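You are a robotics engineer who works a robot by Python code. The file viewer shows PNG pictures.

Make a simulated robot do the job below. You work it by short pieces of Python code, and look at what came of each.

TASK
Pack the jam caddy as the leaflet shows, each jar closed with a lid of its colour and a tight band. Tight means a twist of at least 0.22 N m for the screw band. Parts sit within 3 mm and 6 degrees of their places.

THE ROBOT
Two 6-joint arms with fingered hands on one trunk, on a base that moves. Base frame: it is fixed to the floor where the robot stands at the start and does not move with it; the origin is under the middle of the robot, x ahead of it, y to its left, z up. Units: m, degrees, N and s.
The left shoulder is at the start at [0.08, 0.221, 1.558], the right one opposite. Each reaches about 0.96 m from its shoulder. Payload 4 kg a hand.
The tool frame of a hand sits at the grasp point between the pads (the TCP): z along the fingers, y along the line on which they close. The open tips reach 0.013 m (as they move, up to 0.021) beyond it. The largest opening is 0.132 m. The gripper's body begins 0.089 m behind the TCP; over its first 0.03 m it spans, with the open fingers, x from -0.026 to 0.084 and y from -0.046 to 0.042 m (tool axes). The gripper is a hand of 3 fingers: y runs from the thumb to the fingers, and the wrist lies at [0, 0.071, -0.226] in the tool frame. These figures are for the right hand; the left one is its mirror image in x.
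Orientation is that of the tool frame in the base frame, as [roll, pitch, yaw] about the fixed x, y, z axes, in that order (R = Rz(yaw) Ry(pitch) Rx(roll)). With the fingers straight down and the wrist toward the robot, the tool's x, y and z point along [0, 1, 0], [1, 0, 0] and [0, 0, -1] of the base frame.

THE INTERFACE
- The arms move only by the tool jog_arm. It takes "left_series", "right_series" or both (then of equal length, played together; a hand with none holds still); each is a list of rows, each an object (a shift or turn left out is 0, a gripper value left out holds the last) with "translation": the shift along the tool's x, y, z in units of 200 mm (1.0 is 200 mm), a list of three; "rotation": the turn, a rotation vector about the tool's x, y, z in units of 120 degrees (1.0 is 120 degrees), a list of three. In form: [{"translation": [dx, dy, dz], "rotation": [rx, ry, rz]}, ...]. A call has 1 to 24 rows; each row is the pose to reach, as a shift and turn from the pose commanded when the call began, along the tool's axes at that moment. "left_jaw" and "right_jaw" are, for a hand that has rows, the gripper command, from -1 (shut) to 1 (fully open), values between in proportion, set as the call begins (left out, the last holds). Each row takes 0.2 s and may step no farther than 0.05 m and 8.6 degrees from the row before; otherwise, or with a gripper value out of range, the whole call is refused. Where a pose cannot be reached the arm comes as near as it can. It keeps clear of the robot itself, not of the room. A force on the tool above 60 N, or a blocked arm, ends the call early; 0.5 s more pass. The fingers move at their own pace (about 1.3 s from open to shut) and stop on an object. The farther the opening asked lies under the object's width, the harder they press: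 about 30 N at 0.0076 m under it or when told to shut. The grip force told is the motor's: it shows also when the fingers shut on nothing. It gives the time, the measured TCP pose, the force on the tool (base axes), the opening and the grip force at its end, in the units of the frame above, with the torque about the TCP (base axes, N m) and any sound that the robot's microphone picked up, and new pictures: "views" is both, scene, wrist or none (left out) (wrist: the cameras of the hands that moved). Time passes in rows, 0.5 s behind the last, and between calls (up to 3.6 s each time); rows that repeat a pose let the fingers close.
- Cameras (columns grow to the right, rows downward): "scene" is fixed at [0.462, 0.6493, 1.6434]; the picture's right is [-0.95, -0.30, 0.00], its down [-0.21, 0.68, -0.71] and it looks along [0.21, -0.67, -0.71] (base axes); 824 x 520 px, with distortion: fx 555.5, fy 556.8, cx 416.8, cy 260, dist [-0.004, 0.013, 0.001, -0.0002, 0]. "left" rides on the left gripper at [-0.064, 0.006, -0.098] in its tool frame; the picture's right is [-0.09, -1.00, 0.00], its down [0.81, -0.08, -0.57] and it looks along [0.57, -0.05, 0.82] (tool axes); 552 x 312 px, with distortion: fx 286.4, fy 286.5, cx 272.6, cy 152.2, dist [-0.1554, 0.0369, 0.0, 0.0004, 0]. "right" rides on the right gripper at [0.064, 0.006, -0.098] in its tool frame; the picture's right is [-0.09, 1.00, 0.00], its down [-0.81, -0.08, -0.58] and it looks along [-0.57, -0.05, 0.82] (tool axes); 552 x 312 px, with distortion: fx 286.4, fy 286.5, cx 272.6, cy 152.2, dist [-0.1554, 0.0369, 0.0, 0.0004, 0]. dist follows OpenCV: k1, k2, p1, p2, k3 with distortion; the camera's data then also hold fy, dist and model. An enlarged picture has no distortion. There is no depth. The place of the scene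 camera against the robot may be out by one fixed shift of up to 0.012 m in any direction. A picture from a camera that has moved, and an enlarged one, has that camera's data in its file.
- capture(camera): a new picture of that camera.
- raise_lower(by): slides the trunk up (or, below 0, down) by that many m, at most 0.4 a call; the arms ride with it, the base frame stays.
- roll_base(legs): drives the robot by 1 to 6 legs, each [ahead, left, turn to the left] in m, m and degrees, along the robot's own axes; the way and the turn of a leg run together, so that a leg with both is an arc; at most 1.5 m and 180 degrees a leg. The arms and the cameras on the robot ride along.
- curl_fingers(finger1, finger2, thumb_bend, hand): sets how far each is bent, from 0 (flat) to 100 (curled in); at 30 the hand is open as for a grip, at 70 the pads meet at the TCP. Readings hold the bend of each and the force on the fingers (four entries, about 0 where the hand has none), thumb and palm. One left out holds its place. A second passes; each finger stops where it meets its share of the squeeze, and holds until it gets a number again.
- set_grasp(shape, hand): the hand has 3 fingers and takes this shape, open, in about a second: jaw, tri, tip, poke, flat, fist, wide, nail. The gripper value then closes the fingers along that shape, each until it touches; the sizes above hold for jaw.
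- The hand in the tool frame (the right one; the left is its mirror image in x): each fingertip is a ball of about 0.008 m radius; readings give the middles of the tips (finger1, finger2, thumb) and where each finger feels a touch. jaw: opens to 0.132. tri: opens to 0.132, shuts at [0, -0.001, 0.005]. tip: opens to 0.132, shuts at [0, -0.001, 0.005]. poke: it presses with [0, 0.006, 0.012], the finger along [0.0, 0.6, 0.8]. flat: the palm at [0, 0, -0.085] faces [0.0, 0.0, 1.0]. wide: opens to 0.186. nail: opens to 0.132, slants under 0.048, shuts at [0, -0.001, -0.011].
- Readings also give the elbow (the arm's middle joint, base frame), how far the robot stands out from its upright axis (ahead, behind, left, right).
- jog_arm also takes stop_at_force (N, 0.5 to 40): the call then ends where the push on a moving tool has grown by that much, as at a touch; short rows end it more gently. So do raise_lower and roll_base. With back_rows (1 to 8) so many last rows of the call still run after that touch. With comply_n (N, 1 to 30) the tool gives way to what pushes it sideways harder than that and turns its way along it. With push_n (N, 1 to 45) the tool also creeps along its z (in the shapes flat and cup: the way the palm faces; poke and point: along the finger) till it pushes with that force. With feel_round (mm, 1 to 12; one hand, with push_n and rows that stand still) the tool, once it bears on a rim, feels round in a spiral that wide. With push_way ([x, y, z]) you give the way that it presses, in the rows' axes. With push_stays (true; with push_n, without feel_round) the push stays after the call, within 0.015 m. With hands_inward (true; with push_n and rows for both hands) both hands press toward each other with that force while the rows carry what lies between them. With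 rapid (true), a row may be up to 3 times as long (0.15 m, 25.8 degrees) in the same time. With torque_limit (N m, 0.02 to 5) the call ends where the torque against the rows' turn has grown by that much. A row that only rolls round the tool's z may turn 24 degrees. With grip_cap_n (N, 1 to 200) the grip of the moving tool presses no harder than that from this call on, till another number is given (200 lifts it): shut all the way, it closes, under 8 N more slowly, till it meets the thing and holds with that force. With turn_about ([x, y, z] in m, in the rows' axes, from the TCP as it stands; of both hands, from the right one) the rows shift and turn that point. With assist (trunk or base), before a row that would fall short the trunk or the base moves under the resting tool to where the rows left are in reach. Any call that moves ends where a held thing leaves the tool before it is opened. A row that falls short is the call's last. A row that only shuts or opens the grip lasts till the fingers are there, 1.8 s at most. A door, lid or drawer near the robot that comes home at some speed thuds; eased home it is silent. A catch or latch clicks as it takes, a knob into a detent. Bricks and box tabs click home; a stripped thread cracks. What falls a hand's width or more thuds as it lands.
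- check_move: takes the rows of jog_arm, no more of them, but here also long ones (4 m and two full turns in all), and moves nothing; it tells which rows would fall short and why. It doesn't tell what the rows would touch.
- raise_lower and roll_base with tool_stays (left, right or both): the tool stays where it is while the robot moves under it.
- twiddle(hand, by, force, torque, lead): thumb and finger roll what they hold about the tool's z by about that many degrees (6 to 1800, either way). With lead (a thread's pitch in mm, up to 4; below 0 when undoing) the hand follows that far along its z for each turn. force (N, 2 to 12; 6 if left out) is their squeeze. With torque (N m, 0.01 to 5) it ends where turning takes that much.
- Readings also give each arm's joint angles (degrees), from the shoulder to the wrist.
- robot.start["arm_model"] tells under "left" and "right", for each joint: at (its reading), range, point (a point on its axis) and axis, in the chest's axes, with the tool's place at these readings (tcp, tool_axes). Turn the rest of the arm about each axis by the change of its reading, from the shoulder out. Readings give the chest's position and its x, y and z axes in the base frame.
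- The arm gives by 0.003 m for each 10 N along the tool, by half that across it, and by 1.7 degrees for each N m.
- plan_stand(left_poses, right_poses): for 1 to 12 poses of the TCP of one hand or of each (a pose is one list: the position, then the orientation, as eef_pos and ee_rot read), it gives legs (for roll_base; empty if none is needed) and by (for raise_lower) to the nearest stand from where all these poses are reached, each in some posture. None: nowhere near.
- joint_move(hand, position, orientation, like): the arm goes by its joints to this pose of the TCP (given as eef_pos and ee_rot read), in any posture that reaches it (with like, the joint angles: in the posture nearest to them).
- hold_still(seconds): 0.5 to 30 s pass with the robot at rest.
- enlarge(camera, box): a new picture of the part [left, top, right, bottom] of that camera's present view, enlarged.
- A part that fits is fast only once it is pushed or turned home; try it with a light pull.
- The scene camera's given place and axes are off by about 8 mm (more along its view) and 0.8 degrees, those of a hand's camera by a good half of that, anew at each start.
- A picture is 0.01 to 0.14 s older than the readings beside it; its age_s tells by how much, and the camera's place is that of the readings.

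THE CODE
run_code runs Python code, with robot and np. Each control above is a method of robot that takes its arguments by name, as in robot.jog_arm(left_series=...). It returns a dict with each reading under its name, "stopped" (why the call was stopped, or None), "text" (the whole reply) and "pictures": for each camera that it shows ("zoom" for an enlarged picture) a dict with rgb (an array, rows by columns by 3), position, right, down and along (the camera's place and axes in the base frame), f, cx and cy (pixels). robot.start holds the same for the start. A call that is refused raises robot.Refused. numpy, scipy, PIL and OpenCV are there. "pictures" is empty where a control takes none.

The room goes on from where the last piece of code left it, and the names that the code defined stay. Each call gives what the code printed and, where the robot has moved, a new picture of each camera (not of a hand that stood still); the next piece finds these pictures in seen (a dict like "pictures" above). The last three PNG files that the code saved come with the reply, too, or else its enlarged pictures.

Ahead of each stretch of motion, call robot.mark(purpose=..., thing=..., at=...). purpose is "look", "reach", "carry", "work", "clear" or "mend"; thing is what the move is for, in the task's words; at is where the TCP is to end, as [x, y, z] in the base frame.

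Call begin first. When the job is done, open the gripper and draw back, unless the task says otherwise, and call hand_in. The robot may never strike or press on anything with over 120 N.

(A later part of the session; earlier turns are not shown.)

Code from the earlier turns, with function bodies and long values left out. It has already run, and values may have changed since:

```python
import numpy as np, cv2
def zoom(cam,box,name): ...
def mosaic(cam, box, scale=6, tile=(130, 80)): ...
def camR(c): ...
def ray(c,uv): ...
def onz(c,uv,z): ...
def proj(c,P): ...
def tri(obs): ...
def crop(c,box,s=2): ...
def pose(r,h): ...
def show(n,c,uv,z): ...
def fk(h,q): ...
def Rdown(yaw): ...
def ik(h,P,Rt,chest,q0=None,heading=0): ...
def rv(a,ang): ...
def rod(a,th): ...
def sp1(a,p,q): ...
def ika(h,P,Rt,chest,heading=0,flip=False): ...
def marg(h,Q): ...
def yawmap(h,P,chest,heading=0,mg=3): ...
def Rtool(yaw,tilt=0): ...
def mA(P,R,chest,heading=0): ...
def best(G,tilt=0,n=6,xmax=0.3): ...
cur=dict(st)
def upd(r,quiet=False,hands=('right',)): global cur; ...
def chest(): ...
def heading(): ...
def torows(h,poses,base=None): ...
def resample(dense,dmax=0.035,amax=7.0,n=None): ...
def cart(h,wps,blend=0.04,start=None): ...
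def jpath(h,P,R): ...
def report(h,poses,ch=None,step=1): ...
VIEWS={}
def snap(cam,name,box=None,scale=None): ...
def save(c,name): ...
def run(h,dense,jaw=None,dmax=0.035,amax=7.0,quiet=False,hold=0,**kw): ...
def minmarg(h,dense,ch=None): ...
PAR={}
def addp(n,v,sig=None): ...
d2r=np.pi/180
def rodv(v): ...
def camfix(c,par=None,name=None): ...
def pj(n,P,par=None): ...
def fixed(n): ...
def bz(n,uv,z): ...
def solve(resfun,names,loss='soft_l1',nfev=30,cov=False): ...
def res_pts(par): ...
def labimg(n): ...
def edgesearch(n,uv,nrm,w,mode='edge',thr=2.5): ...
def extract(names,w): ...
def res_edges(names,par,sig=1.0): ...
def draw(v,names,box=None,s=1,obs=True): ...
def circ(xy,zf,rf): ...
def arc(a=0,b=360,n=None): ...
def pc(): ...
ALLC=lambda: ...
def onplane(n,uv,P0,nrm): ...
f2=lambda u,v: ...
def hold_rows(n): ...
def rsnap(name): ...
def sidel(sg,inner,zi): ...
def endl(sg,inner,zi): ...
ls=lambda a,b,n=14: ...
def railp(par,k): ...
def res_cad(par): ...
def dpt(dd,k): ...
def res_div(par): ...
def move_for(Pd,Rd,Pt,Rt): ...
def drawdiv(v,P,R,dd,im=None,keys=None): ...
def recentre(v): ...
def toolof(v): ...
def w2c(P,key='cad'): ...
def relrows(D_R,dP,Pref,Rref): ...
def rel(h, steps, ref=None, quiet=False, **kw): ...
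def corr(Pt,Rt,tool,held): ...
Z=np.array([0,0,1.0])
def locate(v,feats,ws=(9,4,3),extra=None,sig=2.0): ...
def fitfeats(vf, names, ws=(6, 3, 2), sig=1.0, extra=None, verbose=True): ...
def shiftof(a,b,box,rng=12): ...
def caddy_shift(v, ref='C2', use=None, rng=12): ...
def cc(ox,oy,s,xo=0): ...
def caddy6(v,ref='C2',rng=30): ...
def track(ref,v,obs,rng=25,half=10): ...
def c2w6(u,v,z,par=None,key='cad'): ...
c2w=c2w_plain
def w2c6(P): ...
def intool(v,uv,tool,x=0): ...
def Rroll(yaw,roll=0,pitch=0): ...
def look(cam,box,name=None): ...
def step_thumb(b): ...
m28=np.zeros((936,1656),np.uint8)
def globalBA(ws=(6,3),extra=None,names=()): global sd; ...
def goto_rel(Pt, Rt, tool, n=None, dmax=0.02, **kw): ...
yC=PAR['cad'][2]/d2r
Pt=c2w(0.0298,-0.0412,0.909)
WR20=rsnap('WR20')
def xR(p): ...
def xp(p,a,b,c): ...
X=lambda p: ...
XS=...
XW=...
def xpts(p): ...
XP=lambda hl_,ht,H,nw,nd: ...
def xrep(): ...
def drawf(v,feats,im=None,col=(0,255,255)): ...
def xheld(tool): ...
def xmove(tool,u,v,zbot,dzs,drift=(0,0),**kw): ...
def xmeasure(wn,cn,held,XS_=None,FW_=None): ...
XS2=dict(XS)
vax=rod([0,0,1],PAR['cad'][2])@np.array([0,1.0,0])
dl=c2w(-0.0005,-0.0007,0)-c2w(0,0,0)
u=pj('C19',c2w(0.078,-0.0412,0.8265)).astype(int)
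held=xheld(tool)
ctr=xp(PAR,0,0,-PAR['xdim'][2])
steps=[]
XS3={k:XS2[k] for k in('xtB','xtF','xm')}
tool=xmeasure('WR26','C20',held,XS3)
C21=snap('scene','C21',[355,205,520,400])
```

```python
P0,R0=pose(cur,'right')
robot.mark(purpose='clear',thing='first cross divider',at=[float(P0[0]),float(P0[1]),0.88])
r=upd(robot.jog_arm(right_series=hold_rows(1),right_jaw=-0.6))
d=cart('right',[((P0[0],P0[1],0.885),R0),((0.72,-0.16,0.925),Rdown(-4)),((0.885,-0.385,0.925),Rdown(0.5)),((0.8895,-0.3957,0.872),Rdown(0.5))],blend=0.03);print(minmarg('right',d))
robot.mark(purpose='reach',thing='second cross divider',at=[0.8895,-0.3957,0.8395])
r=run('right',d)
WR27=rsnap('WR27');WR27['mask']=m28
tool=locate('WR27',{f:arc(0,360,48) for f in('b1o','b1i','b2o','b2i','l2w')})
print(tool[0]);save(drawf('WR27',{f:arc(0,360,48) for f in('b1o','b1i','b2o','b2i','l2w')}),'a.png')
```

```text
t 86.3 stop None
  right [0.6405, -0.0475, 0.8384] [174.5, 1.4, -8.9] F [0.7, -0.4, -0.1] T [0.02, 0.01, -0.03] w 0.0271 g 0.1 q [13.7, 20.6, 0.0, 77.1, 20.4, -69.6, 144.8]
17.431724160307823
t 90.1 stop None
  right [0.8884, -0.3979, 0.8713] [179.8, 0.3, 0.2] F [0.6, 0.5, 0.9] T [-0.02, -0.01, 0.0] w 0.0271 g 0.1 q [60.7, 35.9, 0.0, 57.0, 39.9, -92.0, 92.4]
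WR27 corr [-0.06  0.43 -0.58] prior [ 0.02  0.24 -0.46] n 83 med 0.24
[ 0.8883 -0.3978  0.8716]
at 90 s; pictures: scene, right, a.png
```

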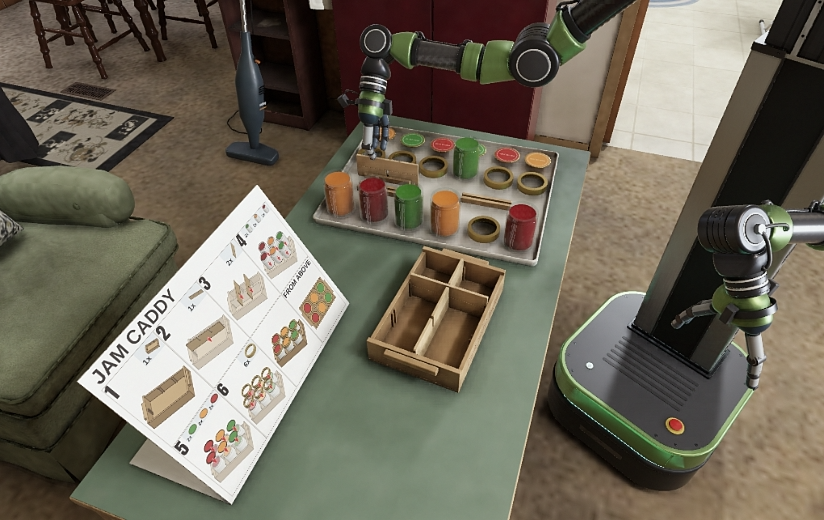

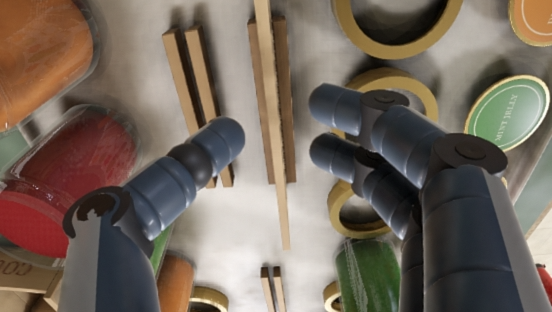

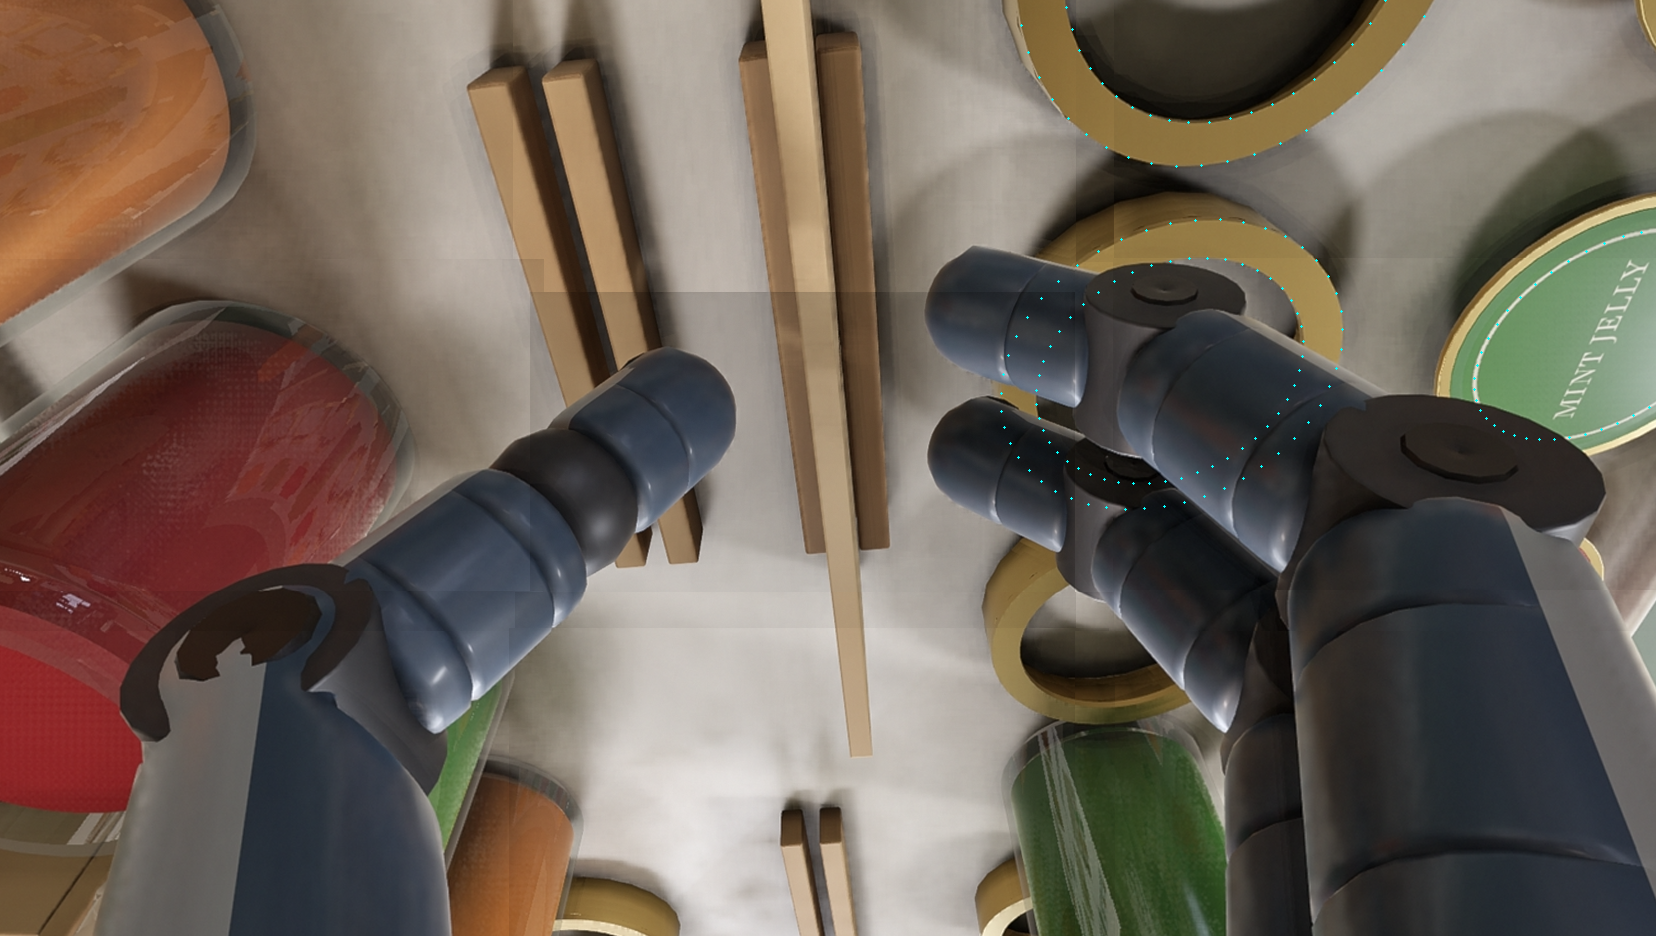

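```python
r=goto_rel((0.8892,-0.3965,0.8395),Rdown(0.5),tool,dmax=0.016)
r=upd(robot.jog_arm(right_series=hold_rows(1),right_jaw=-1));print(r['right_fingertips'],r['right_finger forces'])
assert r['right_width']>0.0005
P0,R0=pose(cur,'right');yC=PAR['cad'][2]/d2r
Pt=c2w(0.0296,0.042,0.905)
d=cart('right',[((P0[0],P0[1],0.955),Rdown(0.4)),((0.72,-0.15,0.955),Rroll(-4,-3)),(Pt+Z*0.016,Rroll(yC-1,-6,-0.5)),(Pt,Rroll(yC-1,-6,-0.5))],blend=0.025);print(minmarg('right',d))
robot.mark(purpose='carry',thing='second cross divider',at=[float(Pt[0]),float(Pt[1]),0.84])
r=run('right',d)
W=rsnap('WR28');W['mask']=WR20['mask'];C22=snap('scene','C22',[355,205,520,400]);caddy_shift('C22',rng=20)
FW2={'eAi':np.r_[ls(0.012,0.06)],'eAo':ls(.053,.065,4),'sNo':np.r_[ls(0.052,0.10,10),ls(0.0,0.028,6)],'sNi':np.r_[ls(0.052,0.10,10),ls(0.0,0.028,6)],'eBi':ls(-0.08,0.05)}
save(drawf('WR28',FW2),'a.png');save(C22,'b.png')
```

```text
t 91.4 stop None
  right [0.8904, -0.3949, 0.84] [-179.9, -0.3, 0.8] F [-0.1, 0.4, -0.8] T [0.0, 0.0, 0.02] w 0.0271 g 0.1 q [60.6, 36.9, 0.0, 50.0, 40.1, -87.3, 87.9]
t 93.3 stop None
  right [0.8904, -0.3954, 0.8397] [180.0, -0.3, 0.8] F [0.0, -0.4, 0.7] T [-0.05, -0.04, 0.01] w 0.0 g 29.9 q [60.6, 36.9, 0.0, 50.0, 40.0, -87.3, 87.9]
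[[0.0117, 0.0078, 0.0052], [-0.0121, 0.0083, 0.0049], [0.0002, -0.006, 0.0028]] [14.8, 15.6, 0.0, 0.0, 29.6, 0.0]
Traceback (most recent call last):
  File "code66", line 4, in <module>
    assert r['right_width']>0.0005
           ^^^^^^^^^^^^^^^^^^^^^^^
AssertionError
at 93 s; pictures: scene, right
```

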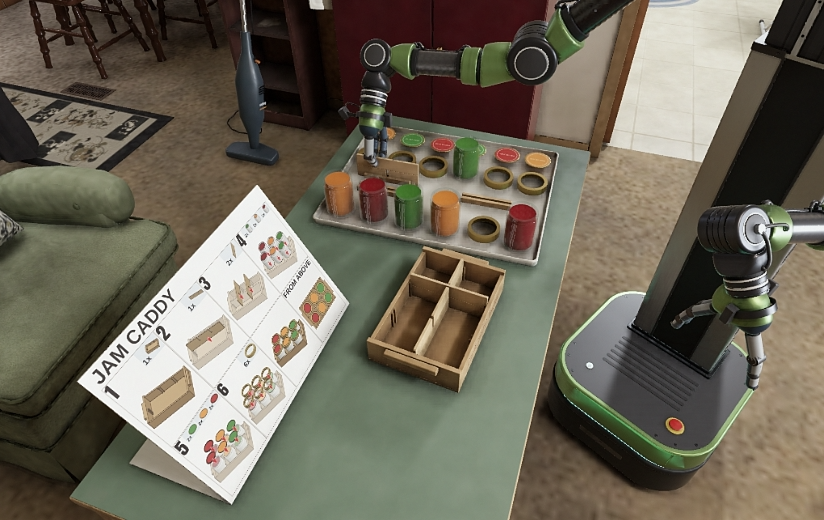

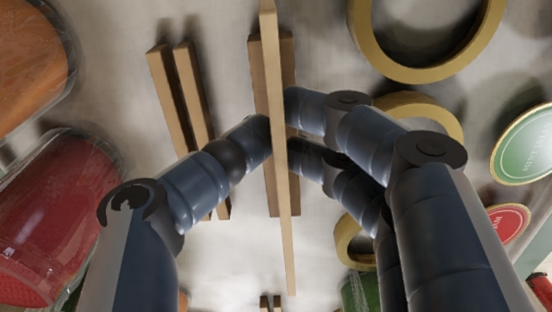

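```python
P0,R0=pose(cur,'right');yC=PAR['cad'][2]/d2r
Pt=c2w(0.0308,0.042,0.907)
d=cart('right',[((P0[0],P0[1],0.955),Rdown(0.6)),((0.72,-0.15,0.955),Rroll(-4,-3)),(Pt+Z*0.016,Rroll(yC-0.5,-5.5,-0.5)),(Pt,Rroll(yC-0.5,-5.5,-0.5))],blend=0.025);print(minmarg('right',d))
robot.mark(purpose='carry',thing='second cross divider',at=[float(Pt[0]),float(Pt[1]),0.84])
r=run('right',d)
W=rsnap('WR28');W['mask']=WR20['mask'];C22=snap('scene','C22',[355,205,520,400]);caddy_shift('C22',rng=20)
FW2={'eAi':np.r_[ls(0.012,0.06)],'eAo':ls(.053,.065,4),'sNo':np.r_[ls(0.052,0.10,10),ls(0.0,0.028,6)],'sNi':np.r_[ls(0.052,0.10,10),ls(0.0,0.028,6)],'eBi':ls(-0.08,0.05)}
save(drawf('WR28',FW2),'a.png');save(C22,'b.png')
```

```text
13.940198724369168
t 97.5 stop None
  right [0.6534, 0.0377, 0.9073] [174.4, -0.3, -7.0] F [0.1, -0.7, -0.2] T [0.02, -0.03, 0.03] w 0.0 g 29.5 q [8.5, 33.6, 0.0, 67.9, 17.1, -71.4, 148.7]
caddy 6 [1.8208 0.2581 0.1178] 0.45
at 98 s; pictures: scene, right, a.png, b.png
```

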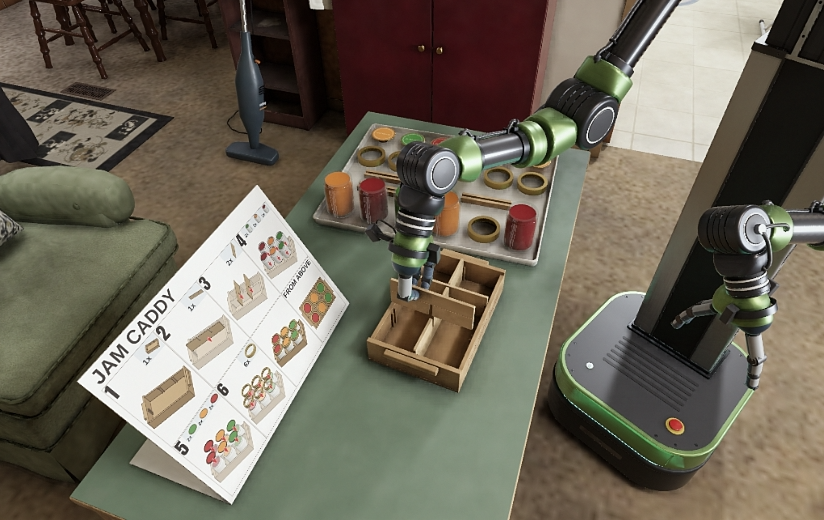

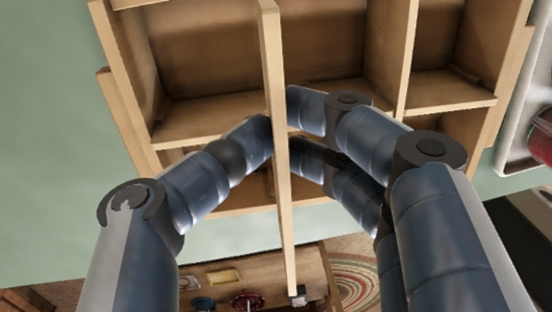

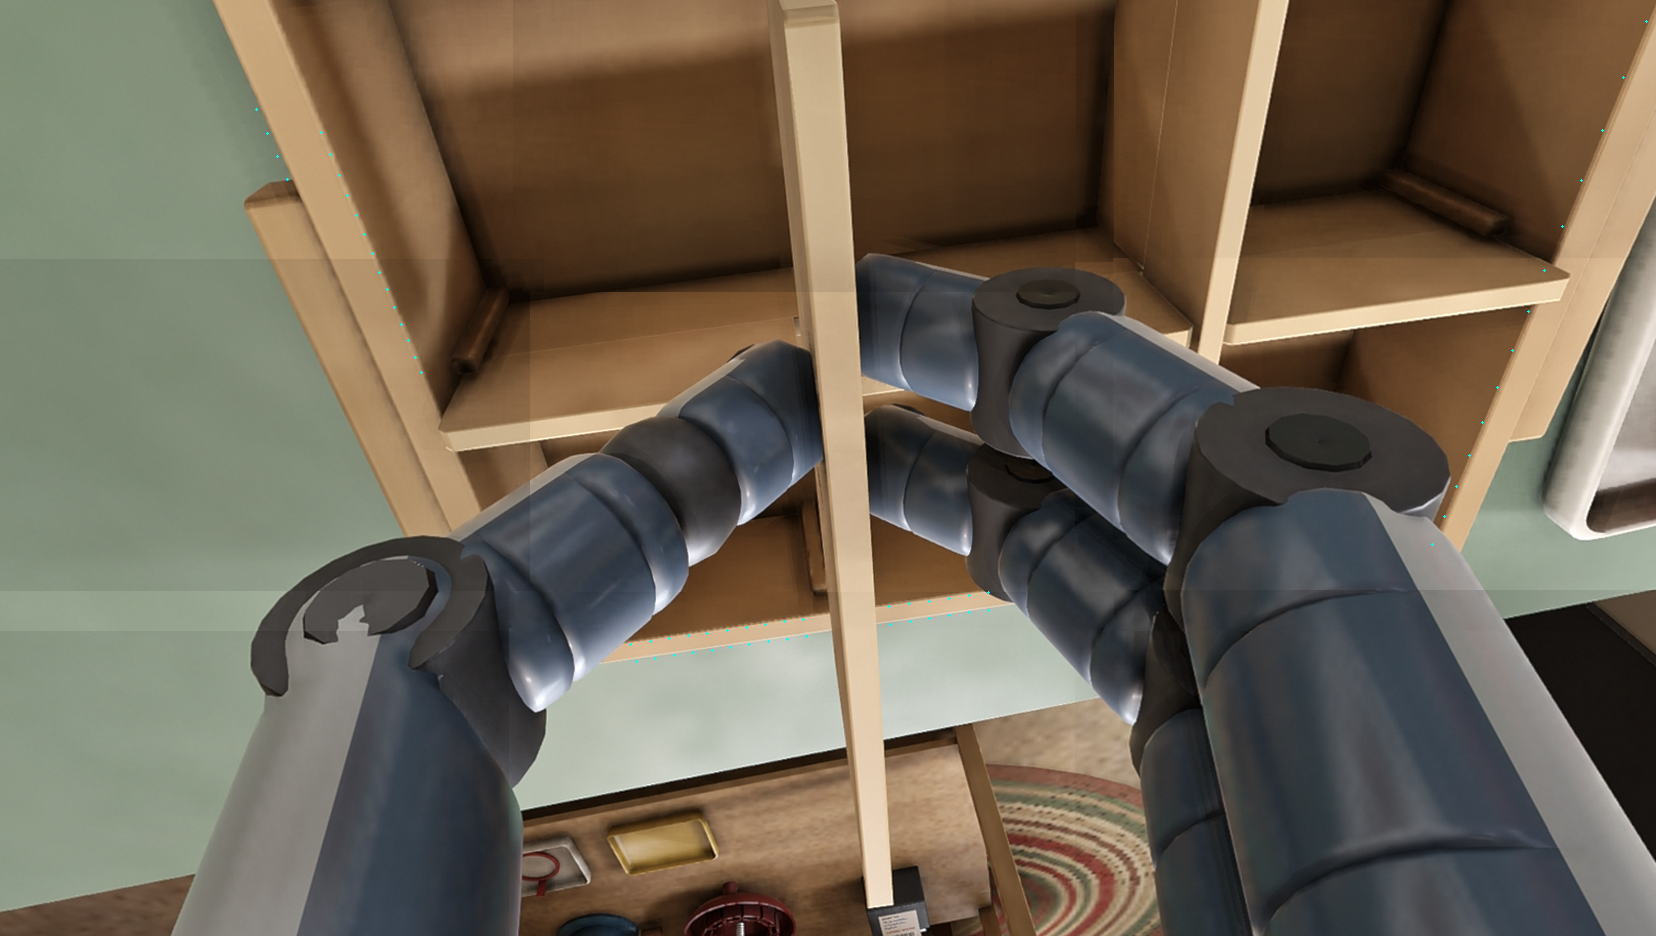

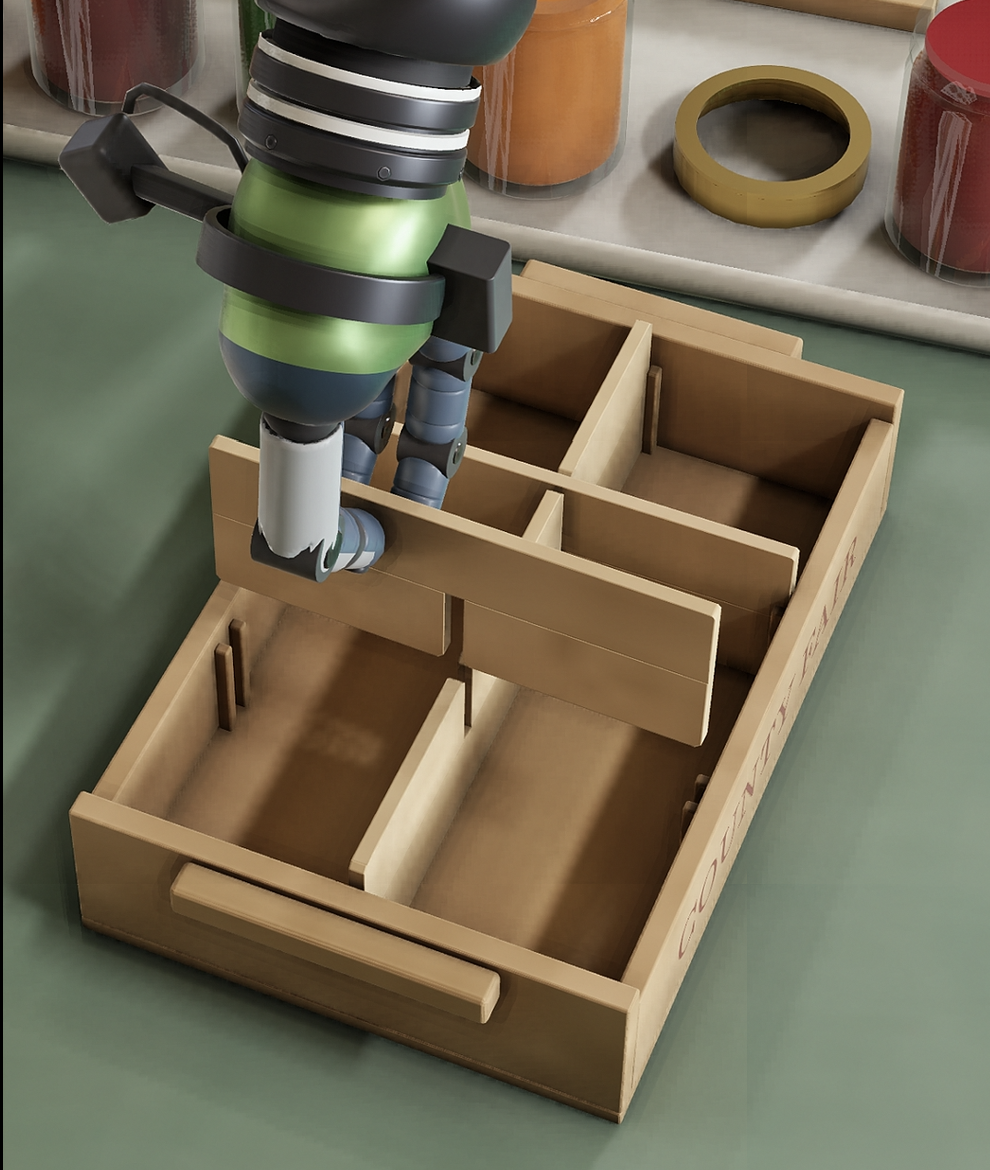

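```python
FW2['eBi']=np.r_[ls(-0.065,-0.015,10),ls(0.012,0.048,8)]
tool=locate('WR28',FW2,ws=(8,4,3))
XP=lambda hl_,ht,H,nw,nd:[('C22',(hl_,ht,-nd),(213,514)),('C22',(-hl_,ht,-nd),(707,684)),('C22',(nw,ht,-nd),(444,593)),('C22',(-nw,ht,-nd),(464,600)),('C22',(nw+.002,ht,-H),(439,656)),('C22',(-hl_+.002,ht,-H),(697,747)),('C22',(-hl_+.0012,ht,0),(711,616)),('C22',(hl_-.0012,-ht,0),(217,435)),
 ('WR28',(-hl_+.0012,ht,0),(869,908)),('WR28',(-hl_+.0012,-ht,0),(893,904)),('WR28',(hl_-.0012,ht,0),(783,24)),('WR28',(hl_-.0012,-ht,0),(838,19))]
addp('xv',np.r_[c2w(0,0.0412,0.916),0,0,0],[0.05]*3+[0.5]*3)
solve(xpts,['xv']);print(np.round(xpts(PAR),1))
VIEWS['WR28x']=dict(VIEWS['WR28']);VIEWS['WR28x'].pop('mask');PAR['v_WR28x']=PAR['v_WR28'].copy()
OB=fitfeats({'C22':XS,'WR28x':XW},['xv'],ws=(3,2),sig=1.0,extra=xpts);xrep()
save(drawf('WR28',XW,drawf('WR28',FW2),(255,0,255)),'a.png');save(crop(dict(rgb=drawf('C22',XS)),[190,410,760,850],3),'b.png')
```

```text
WR28 corr [0.07 0.42 0.18] prior [ 0.58  0.27 -0.27] n 60 med 0.2
[-0.1  0.2  0.6 -0.3  0.5  0.4  0.2  0.2 -0.5  0.2 -1.3 -0.9 -0.2 -1.   1.7  0.1 -1.4 -0.3  0.2  0.  -0.6  0.4  0.6 -0.3]
fit n 212 med 0.21 {'xv': [0.05, 0.03, 0.07, 0.8, 1.11, 0.42]}
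1 bottom [ 80.0881  40.6688 855.2612] top [ 79.6047  41.476  916.8693]
0 bottom [  0.7407  41.9494 854.6218] top [  0.2573  42.7566 916.23  ]
-1 bottom [-78.6066  43.2299 853.9825] top [-79.09    44.0372 915.5906]
at 98 s; pictures: a.png, b.png
```

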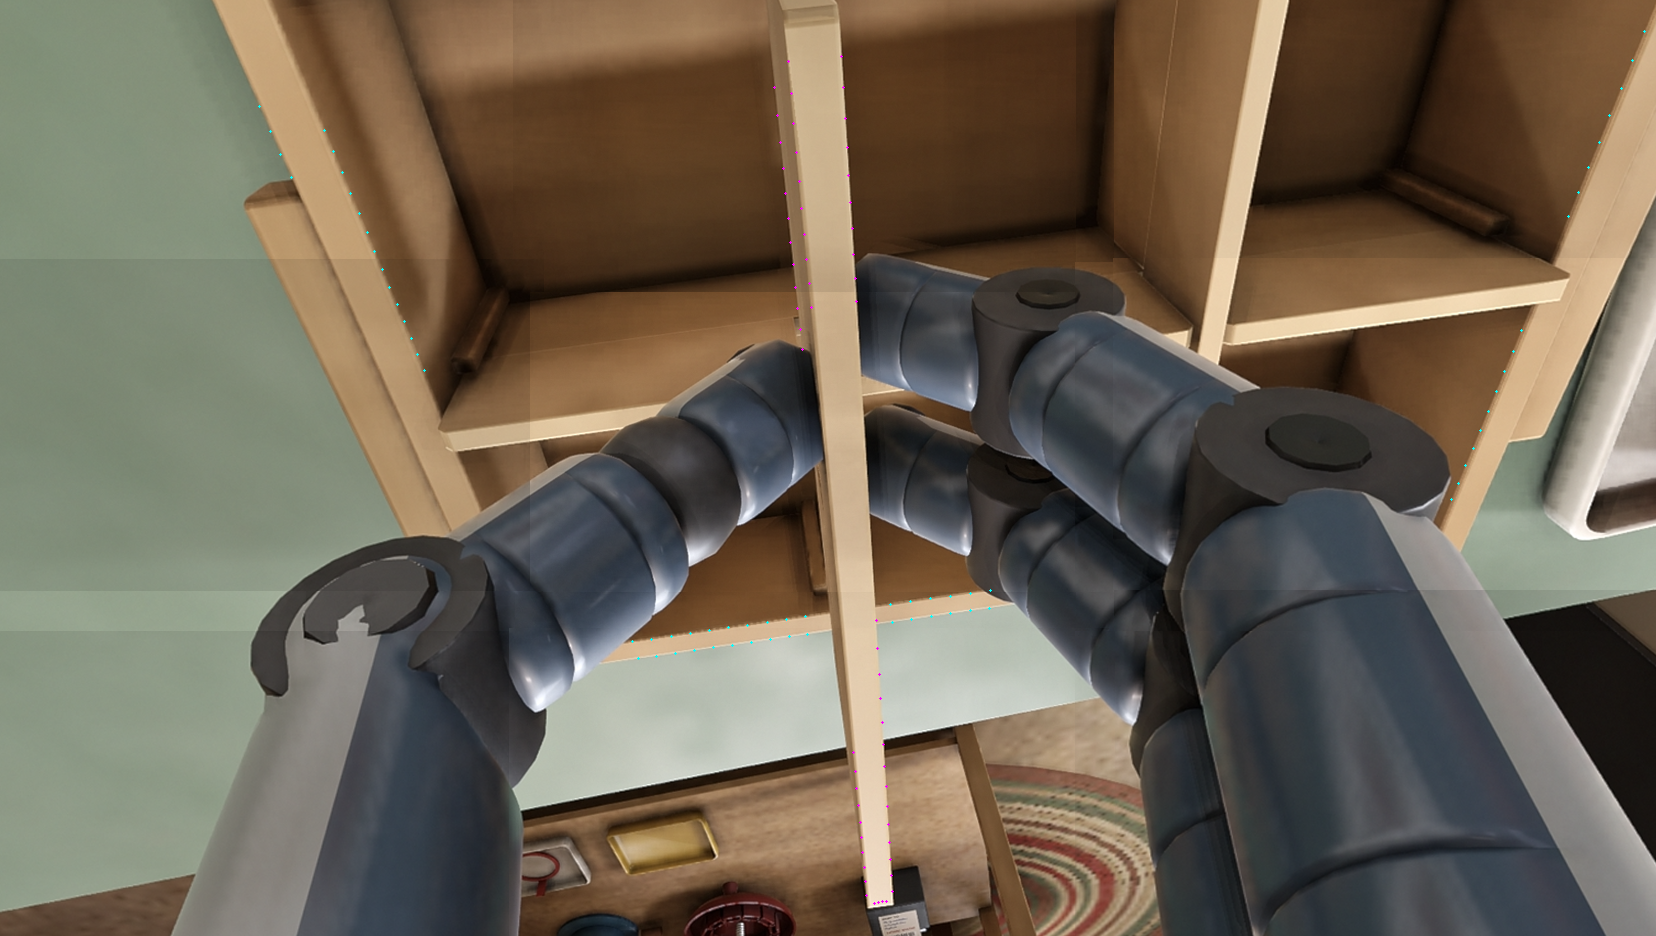

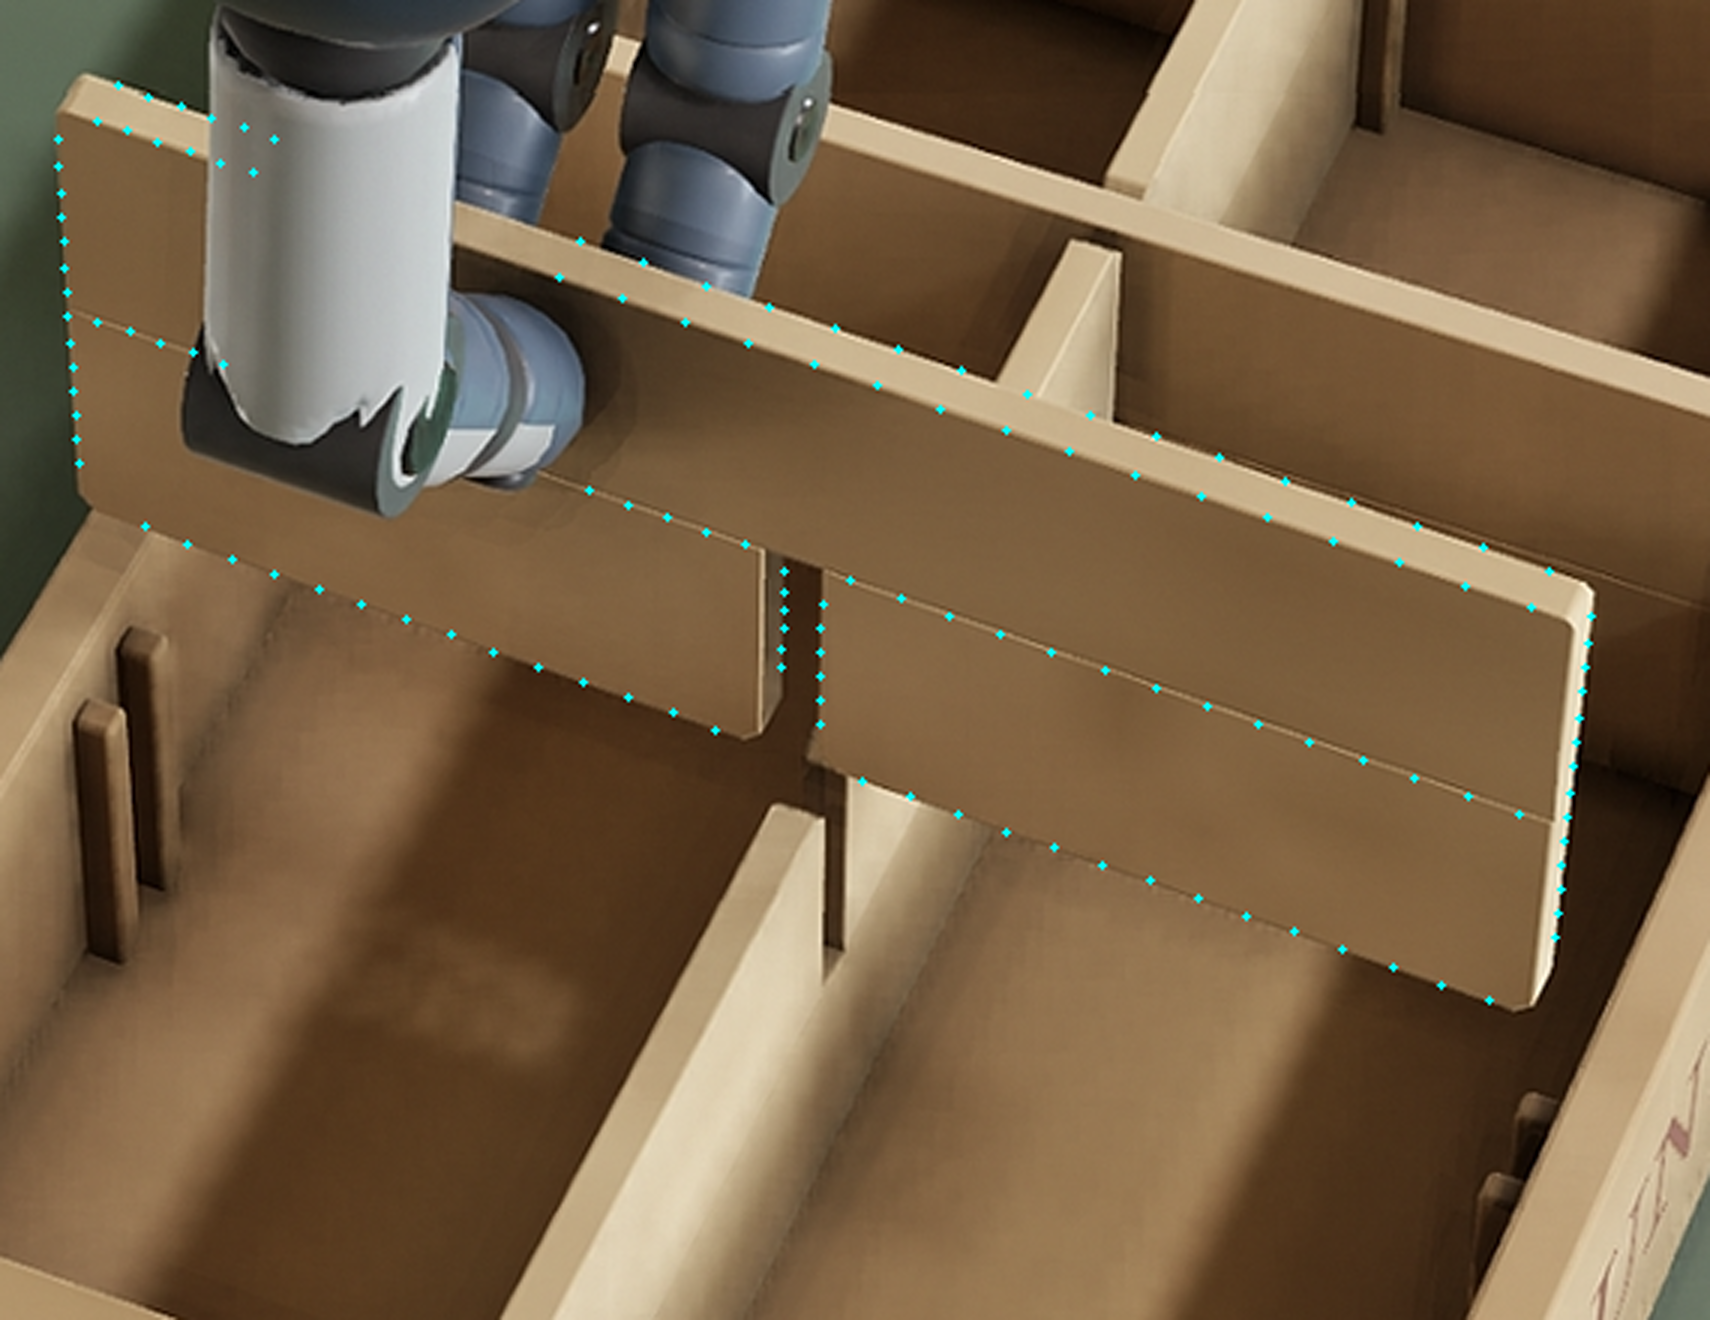

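```python
held=xheld(tool)
xmove(tool,0.0,0.0409,0.8365,[(0.6,0.002),(1,0.005),(1,0.009),(1,0.013),(1,0.016),(1,0.05)],stop_at_force=3)
tool=xmeasure('WR29','C23',held,XS2,FW2)
```

```text
corr [-0.4755 -1.2208 -0.2259] [0.793  0.3698 0.9276] down 0.018114664249698653
t 99.1 stop None
  right [0.6539, 0.0352, 0.8888] [175.1, 0.2, -6.1] F [0.0, 1.0, -1.1] T [0.03, -0.01, 0.0] w 0.0 g 29.9 q [9.1, 32.9, 0.0, 66.1, 18.8, -69.0, 146.5]
caddy 6 [1.8216 0.2638 0.1182] 0.48
WR29 corr [ 0.31 -0.23  1.03] prior [ 0.57 -0.18 -0.34] n 57 med 0.47
by hand:
1 bottom [ 80.6402  39.9661 837.2716] top [ 80.6922  39.9958 898.8869]
0 bottom [  1.2799  39.9255 837.3386] top [  1.332   39.9552 898.9539]
-1 bottom [-78.0803  39.8849 837.4057] top [-78.0282  39.9146 899.0209]
fit n 177 med 0.21 {'xv': [0.07, 0.03, 0.07, 0.8, 1.29, 0.43]}
1 bottom [ 80.89    40.097  837.7401] top [ 80.7488  40.2591 899.3551]
0 bottom [  1.5301  39.9196 837.5589] top [  1.389   40.0817 899.1738]
-1 bottom [-77.8297  39.7422 837.3776] top [-77.9708  39.9043 898.9925]
at 99 s; pictures: scene, right, a.png, b.png
```

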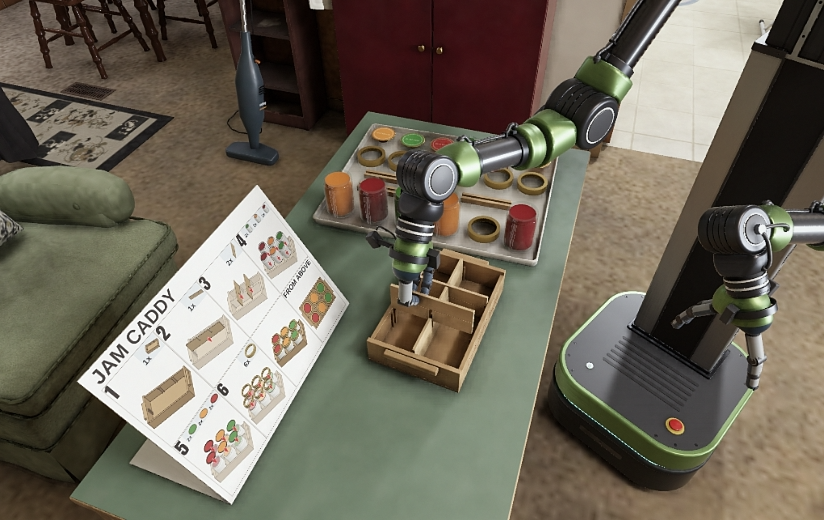

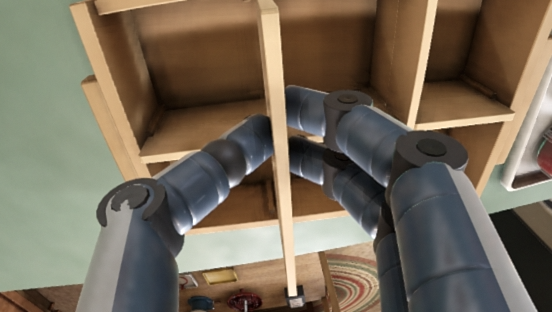

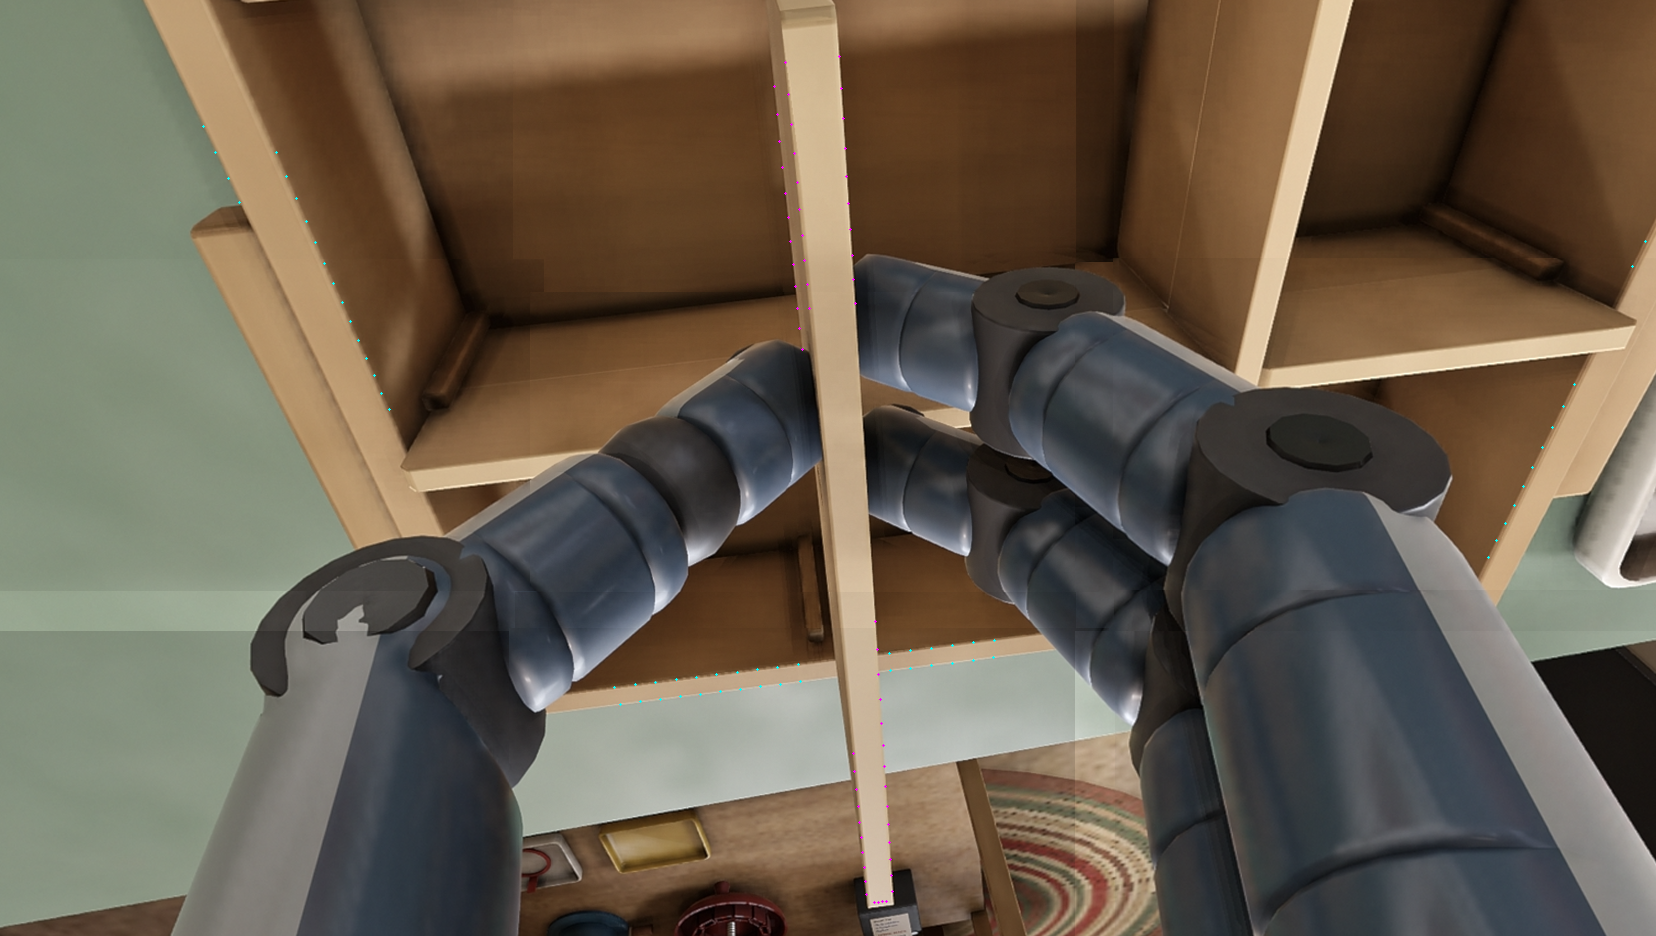

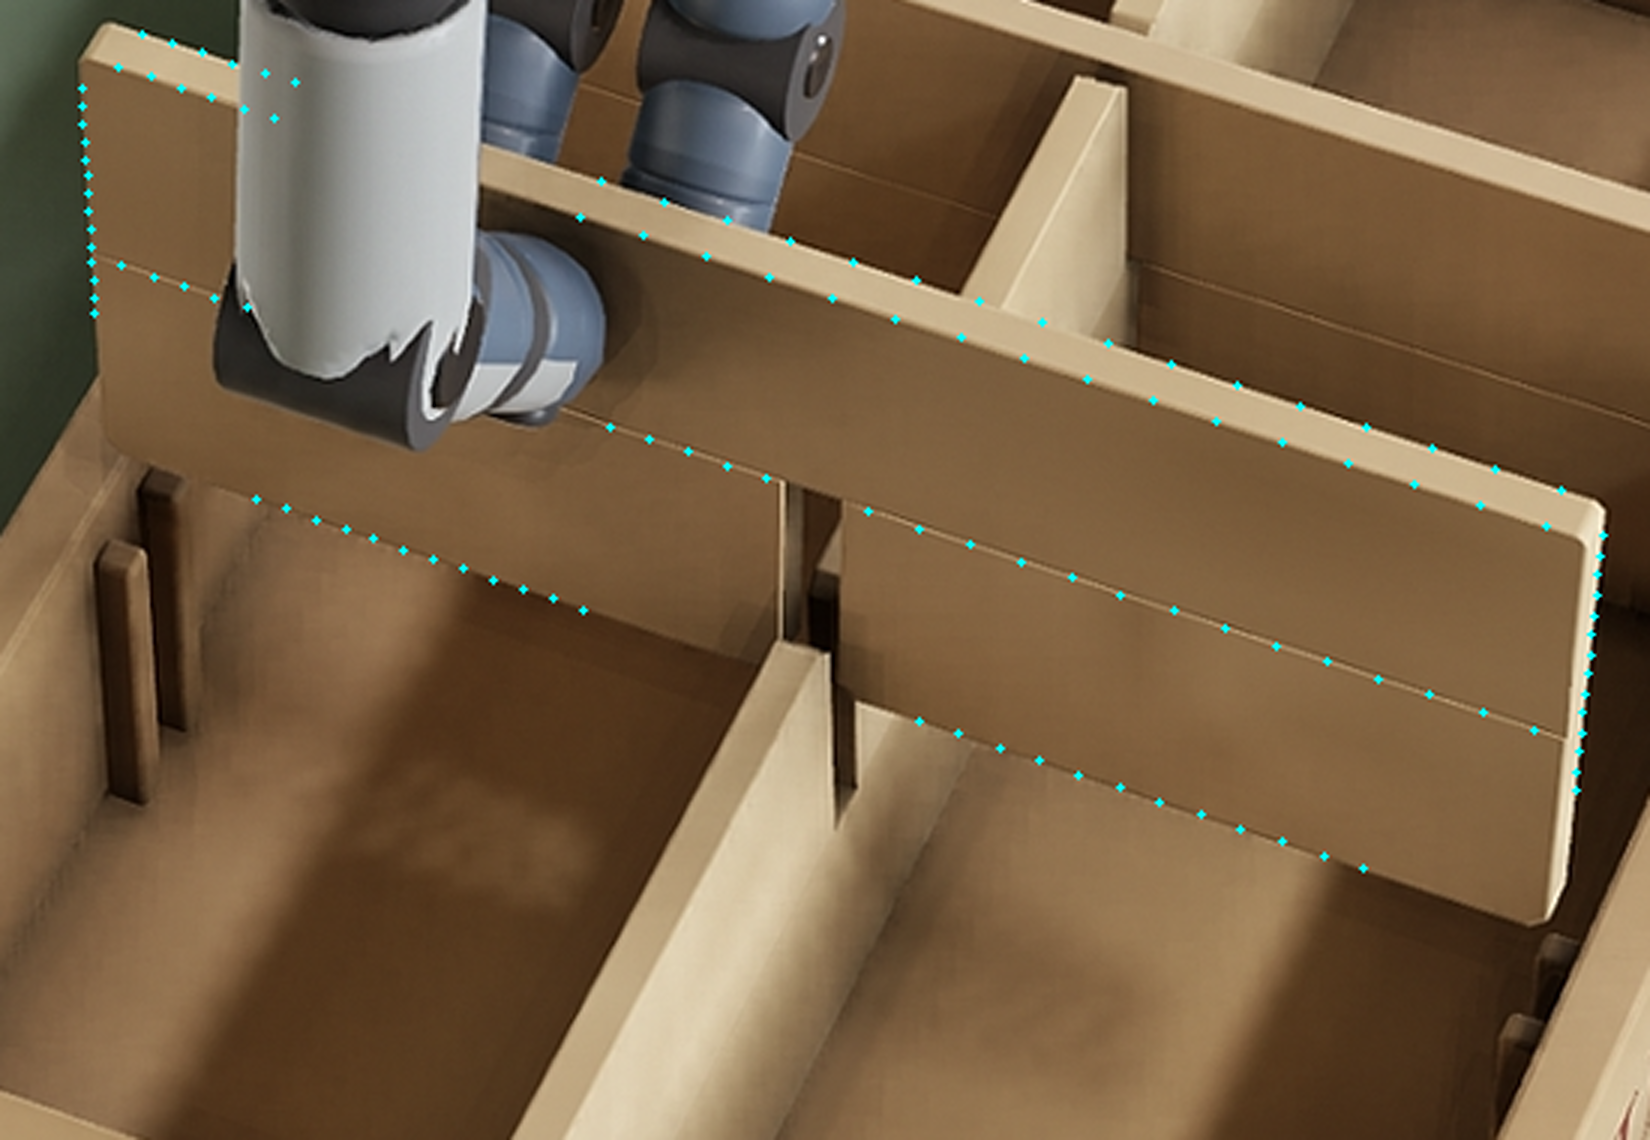

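```python
held=xheld(tool)
xmove(tool,0.0003,0.0405,0.8292,[(1,0.001),(1,0.002),(1,0.0035),(1,0.005),(1,0.0065),(1,0.0075),(1,0.05)],stop_at_force=2.5)
tool=xmeasure('WR30','C24',held,XS2,FW2)
```

```text
corr [-1.0583  0.4957 -0.0652] [ 0.1645  0.1135 -0.1279] down 0.008358479373187011
t 100.9 stop None
  right [0.653, 0.0355, 0.8808] [175.1, 0.2, -6.1] F [-0.6, 0.5, -0.7] T [0.01, 0.0, 0.01] w 0.0 g 30.1 q [9.0, 32.8, 0.0, 64.6, 19.0, -67.5, 146.0]
caddy 6 [1.8251 0.2569 0.1178] 0.46
WR30 corr [ 0.84  1.29 -0.05] prior [ 0.77  0.62 -0.09] n 59 med 0.47
by hand:
1 bottom [ 80.0823  40.4543 828.1583] top [ 79.9449  40.5349 889.7734]
0 bottom [  0.7224  40.3354 827.9815] top [  0.585   40.416  889.5966]
-1 bottom [-78.6376  40.2166 827.8047] top [-78.775   40.2972 889.4198]
fit n 172 med 0.23 {'xv': [0.07, 0.03, 0.07, 0.78, 1.36, 0.44]}
1 bottom [ 80.0874  40.5474 827.9541] top [ 79.7358  40.4427 889.5683]
0 bottom [  0.7285  40.4647 827.5011] top [  0.3769  40.3601 889.1153]
-1 bottom [-78.6304  40.3821 827.0481] top [-78.982   40.2774 888.6622]
at 101 s; pictures: scene, right, a.png, b.png
```

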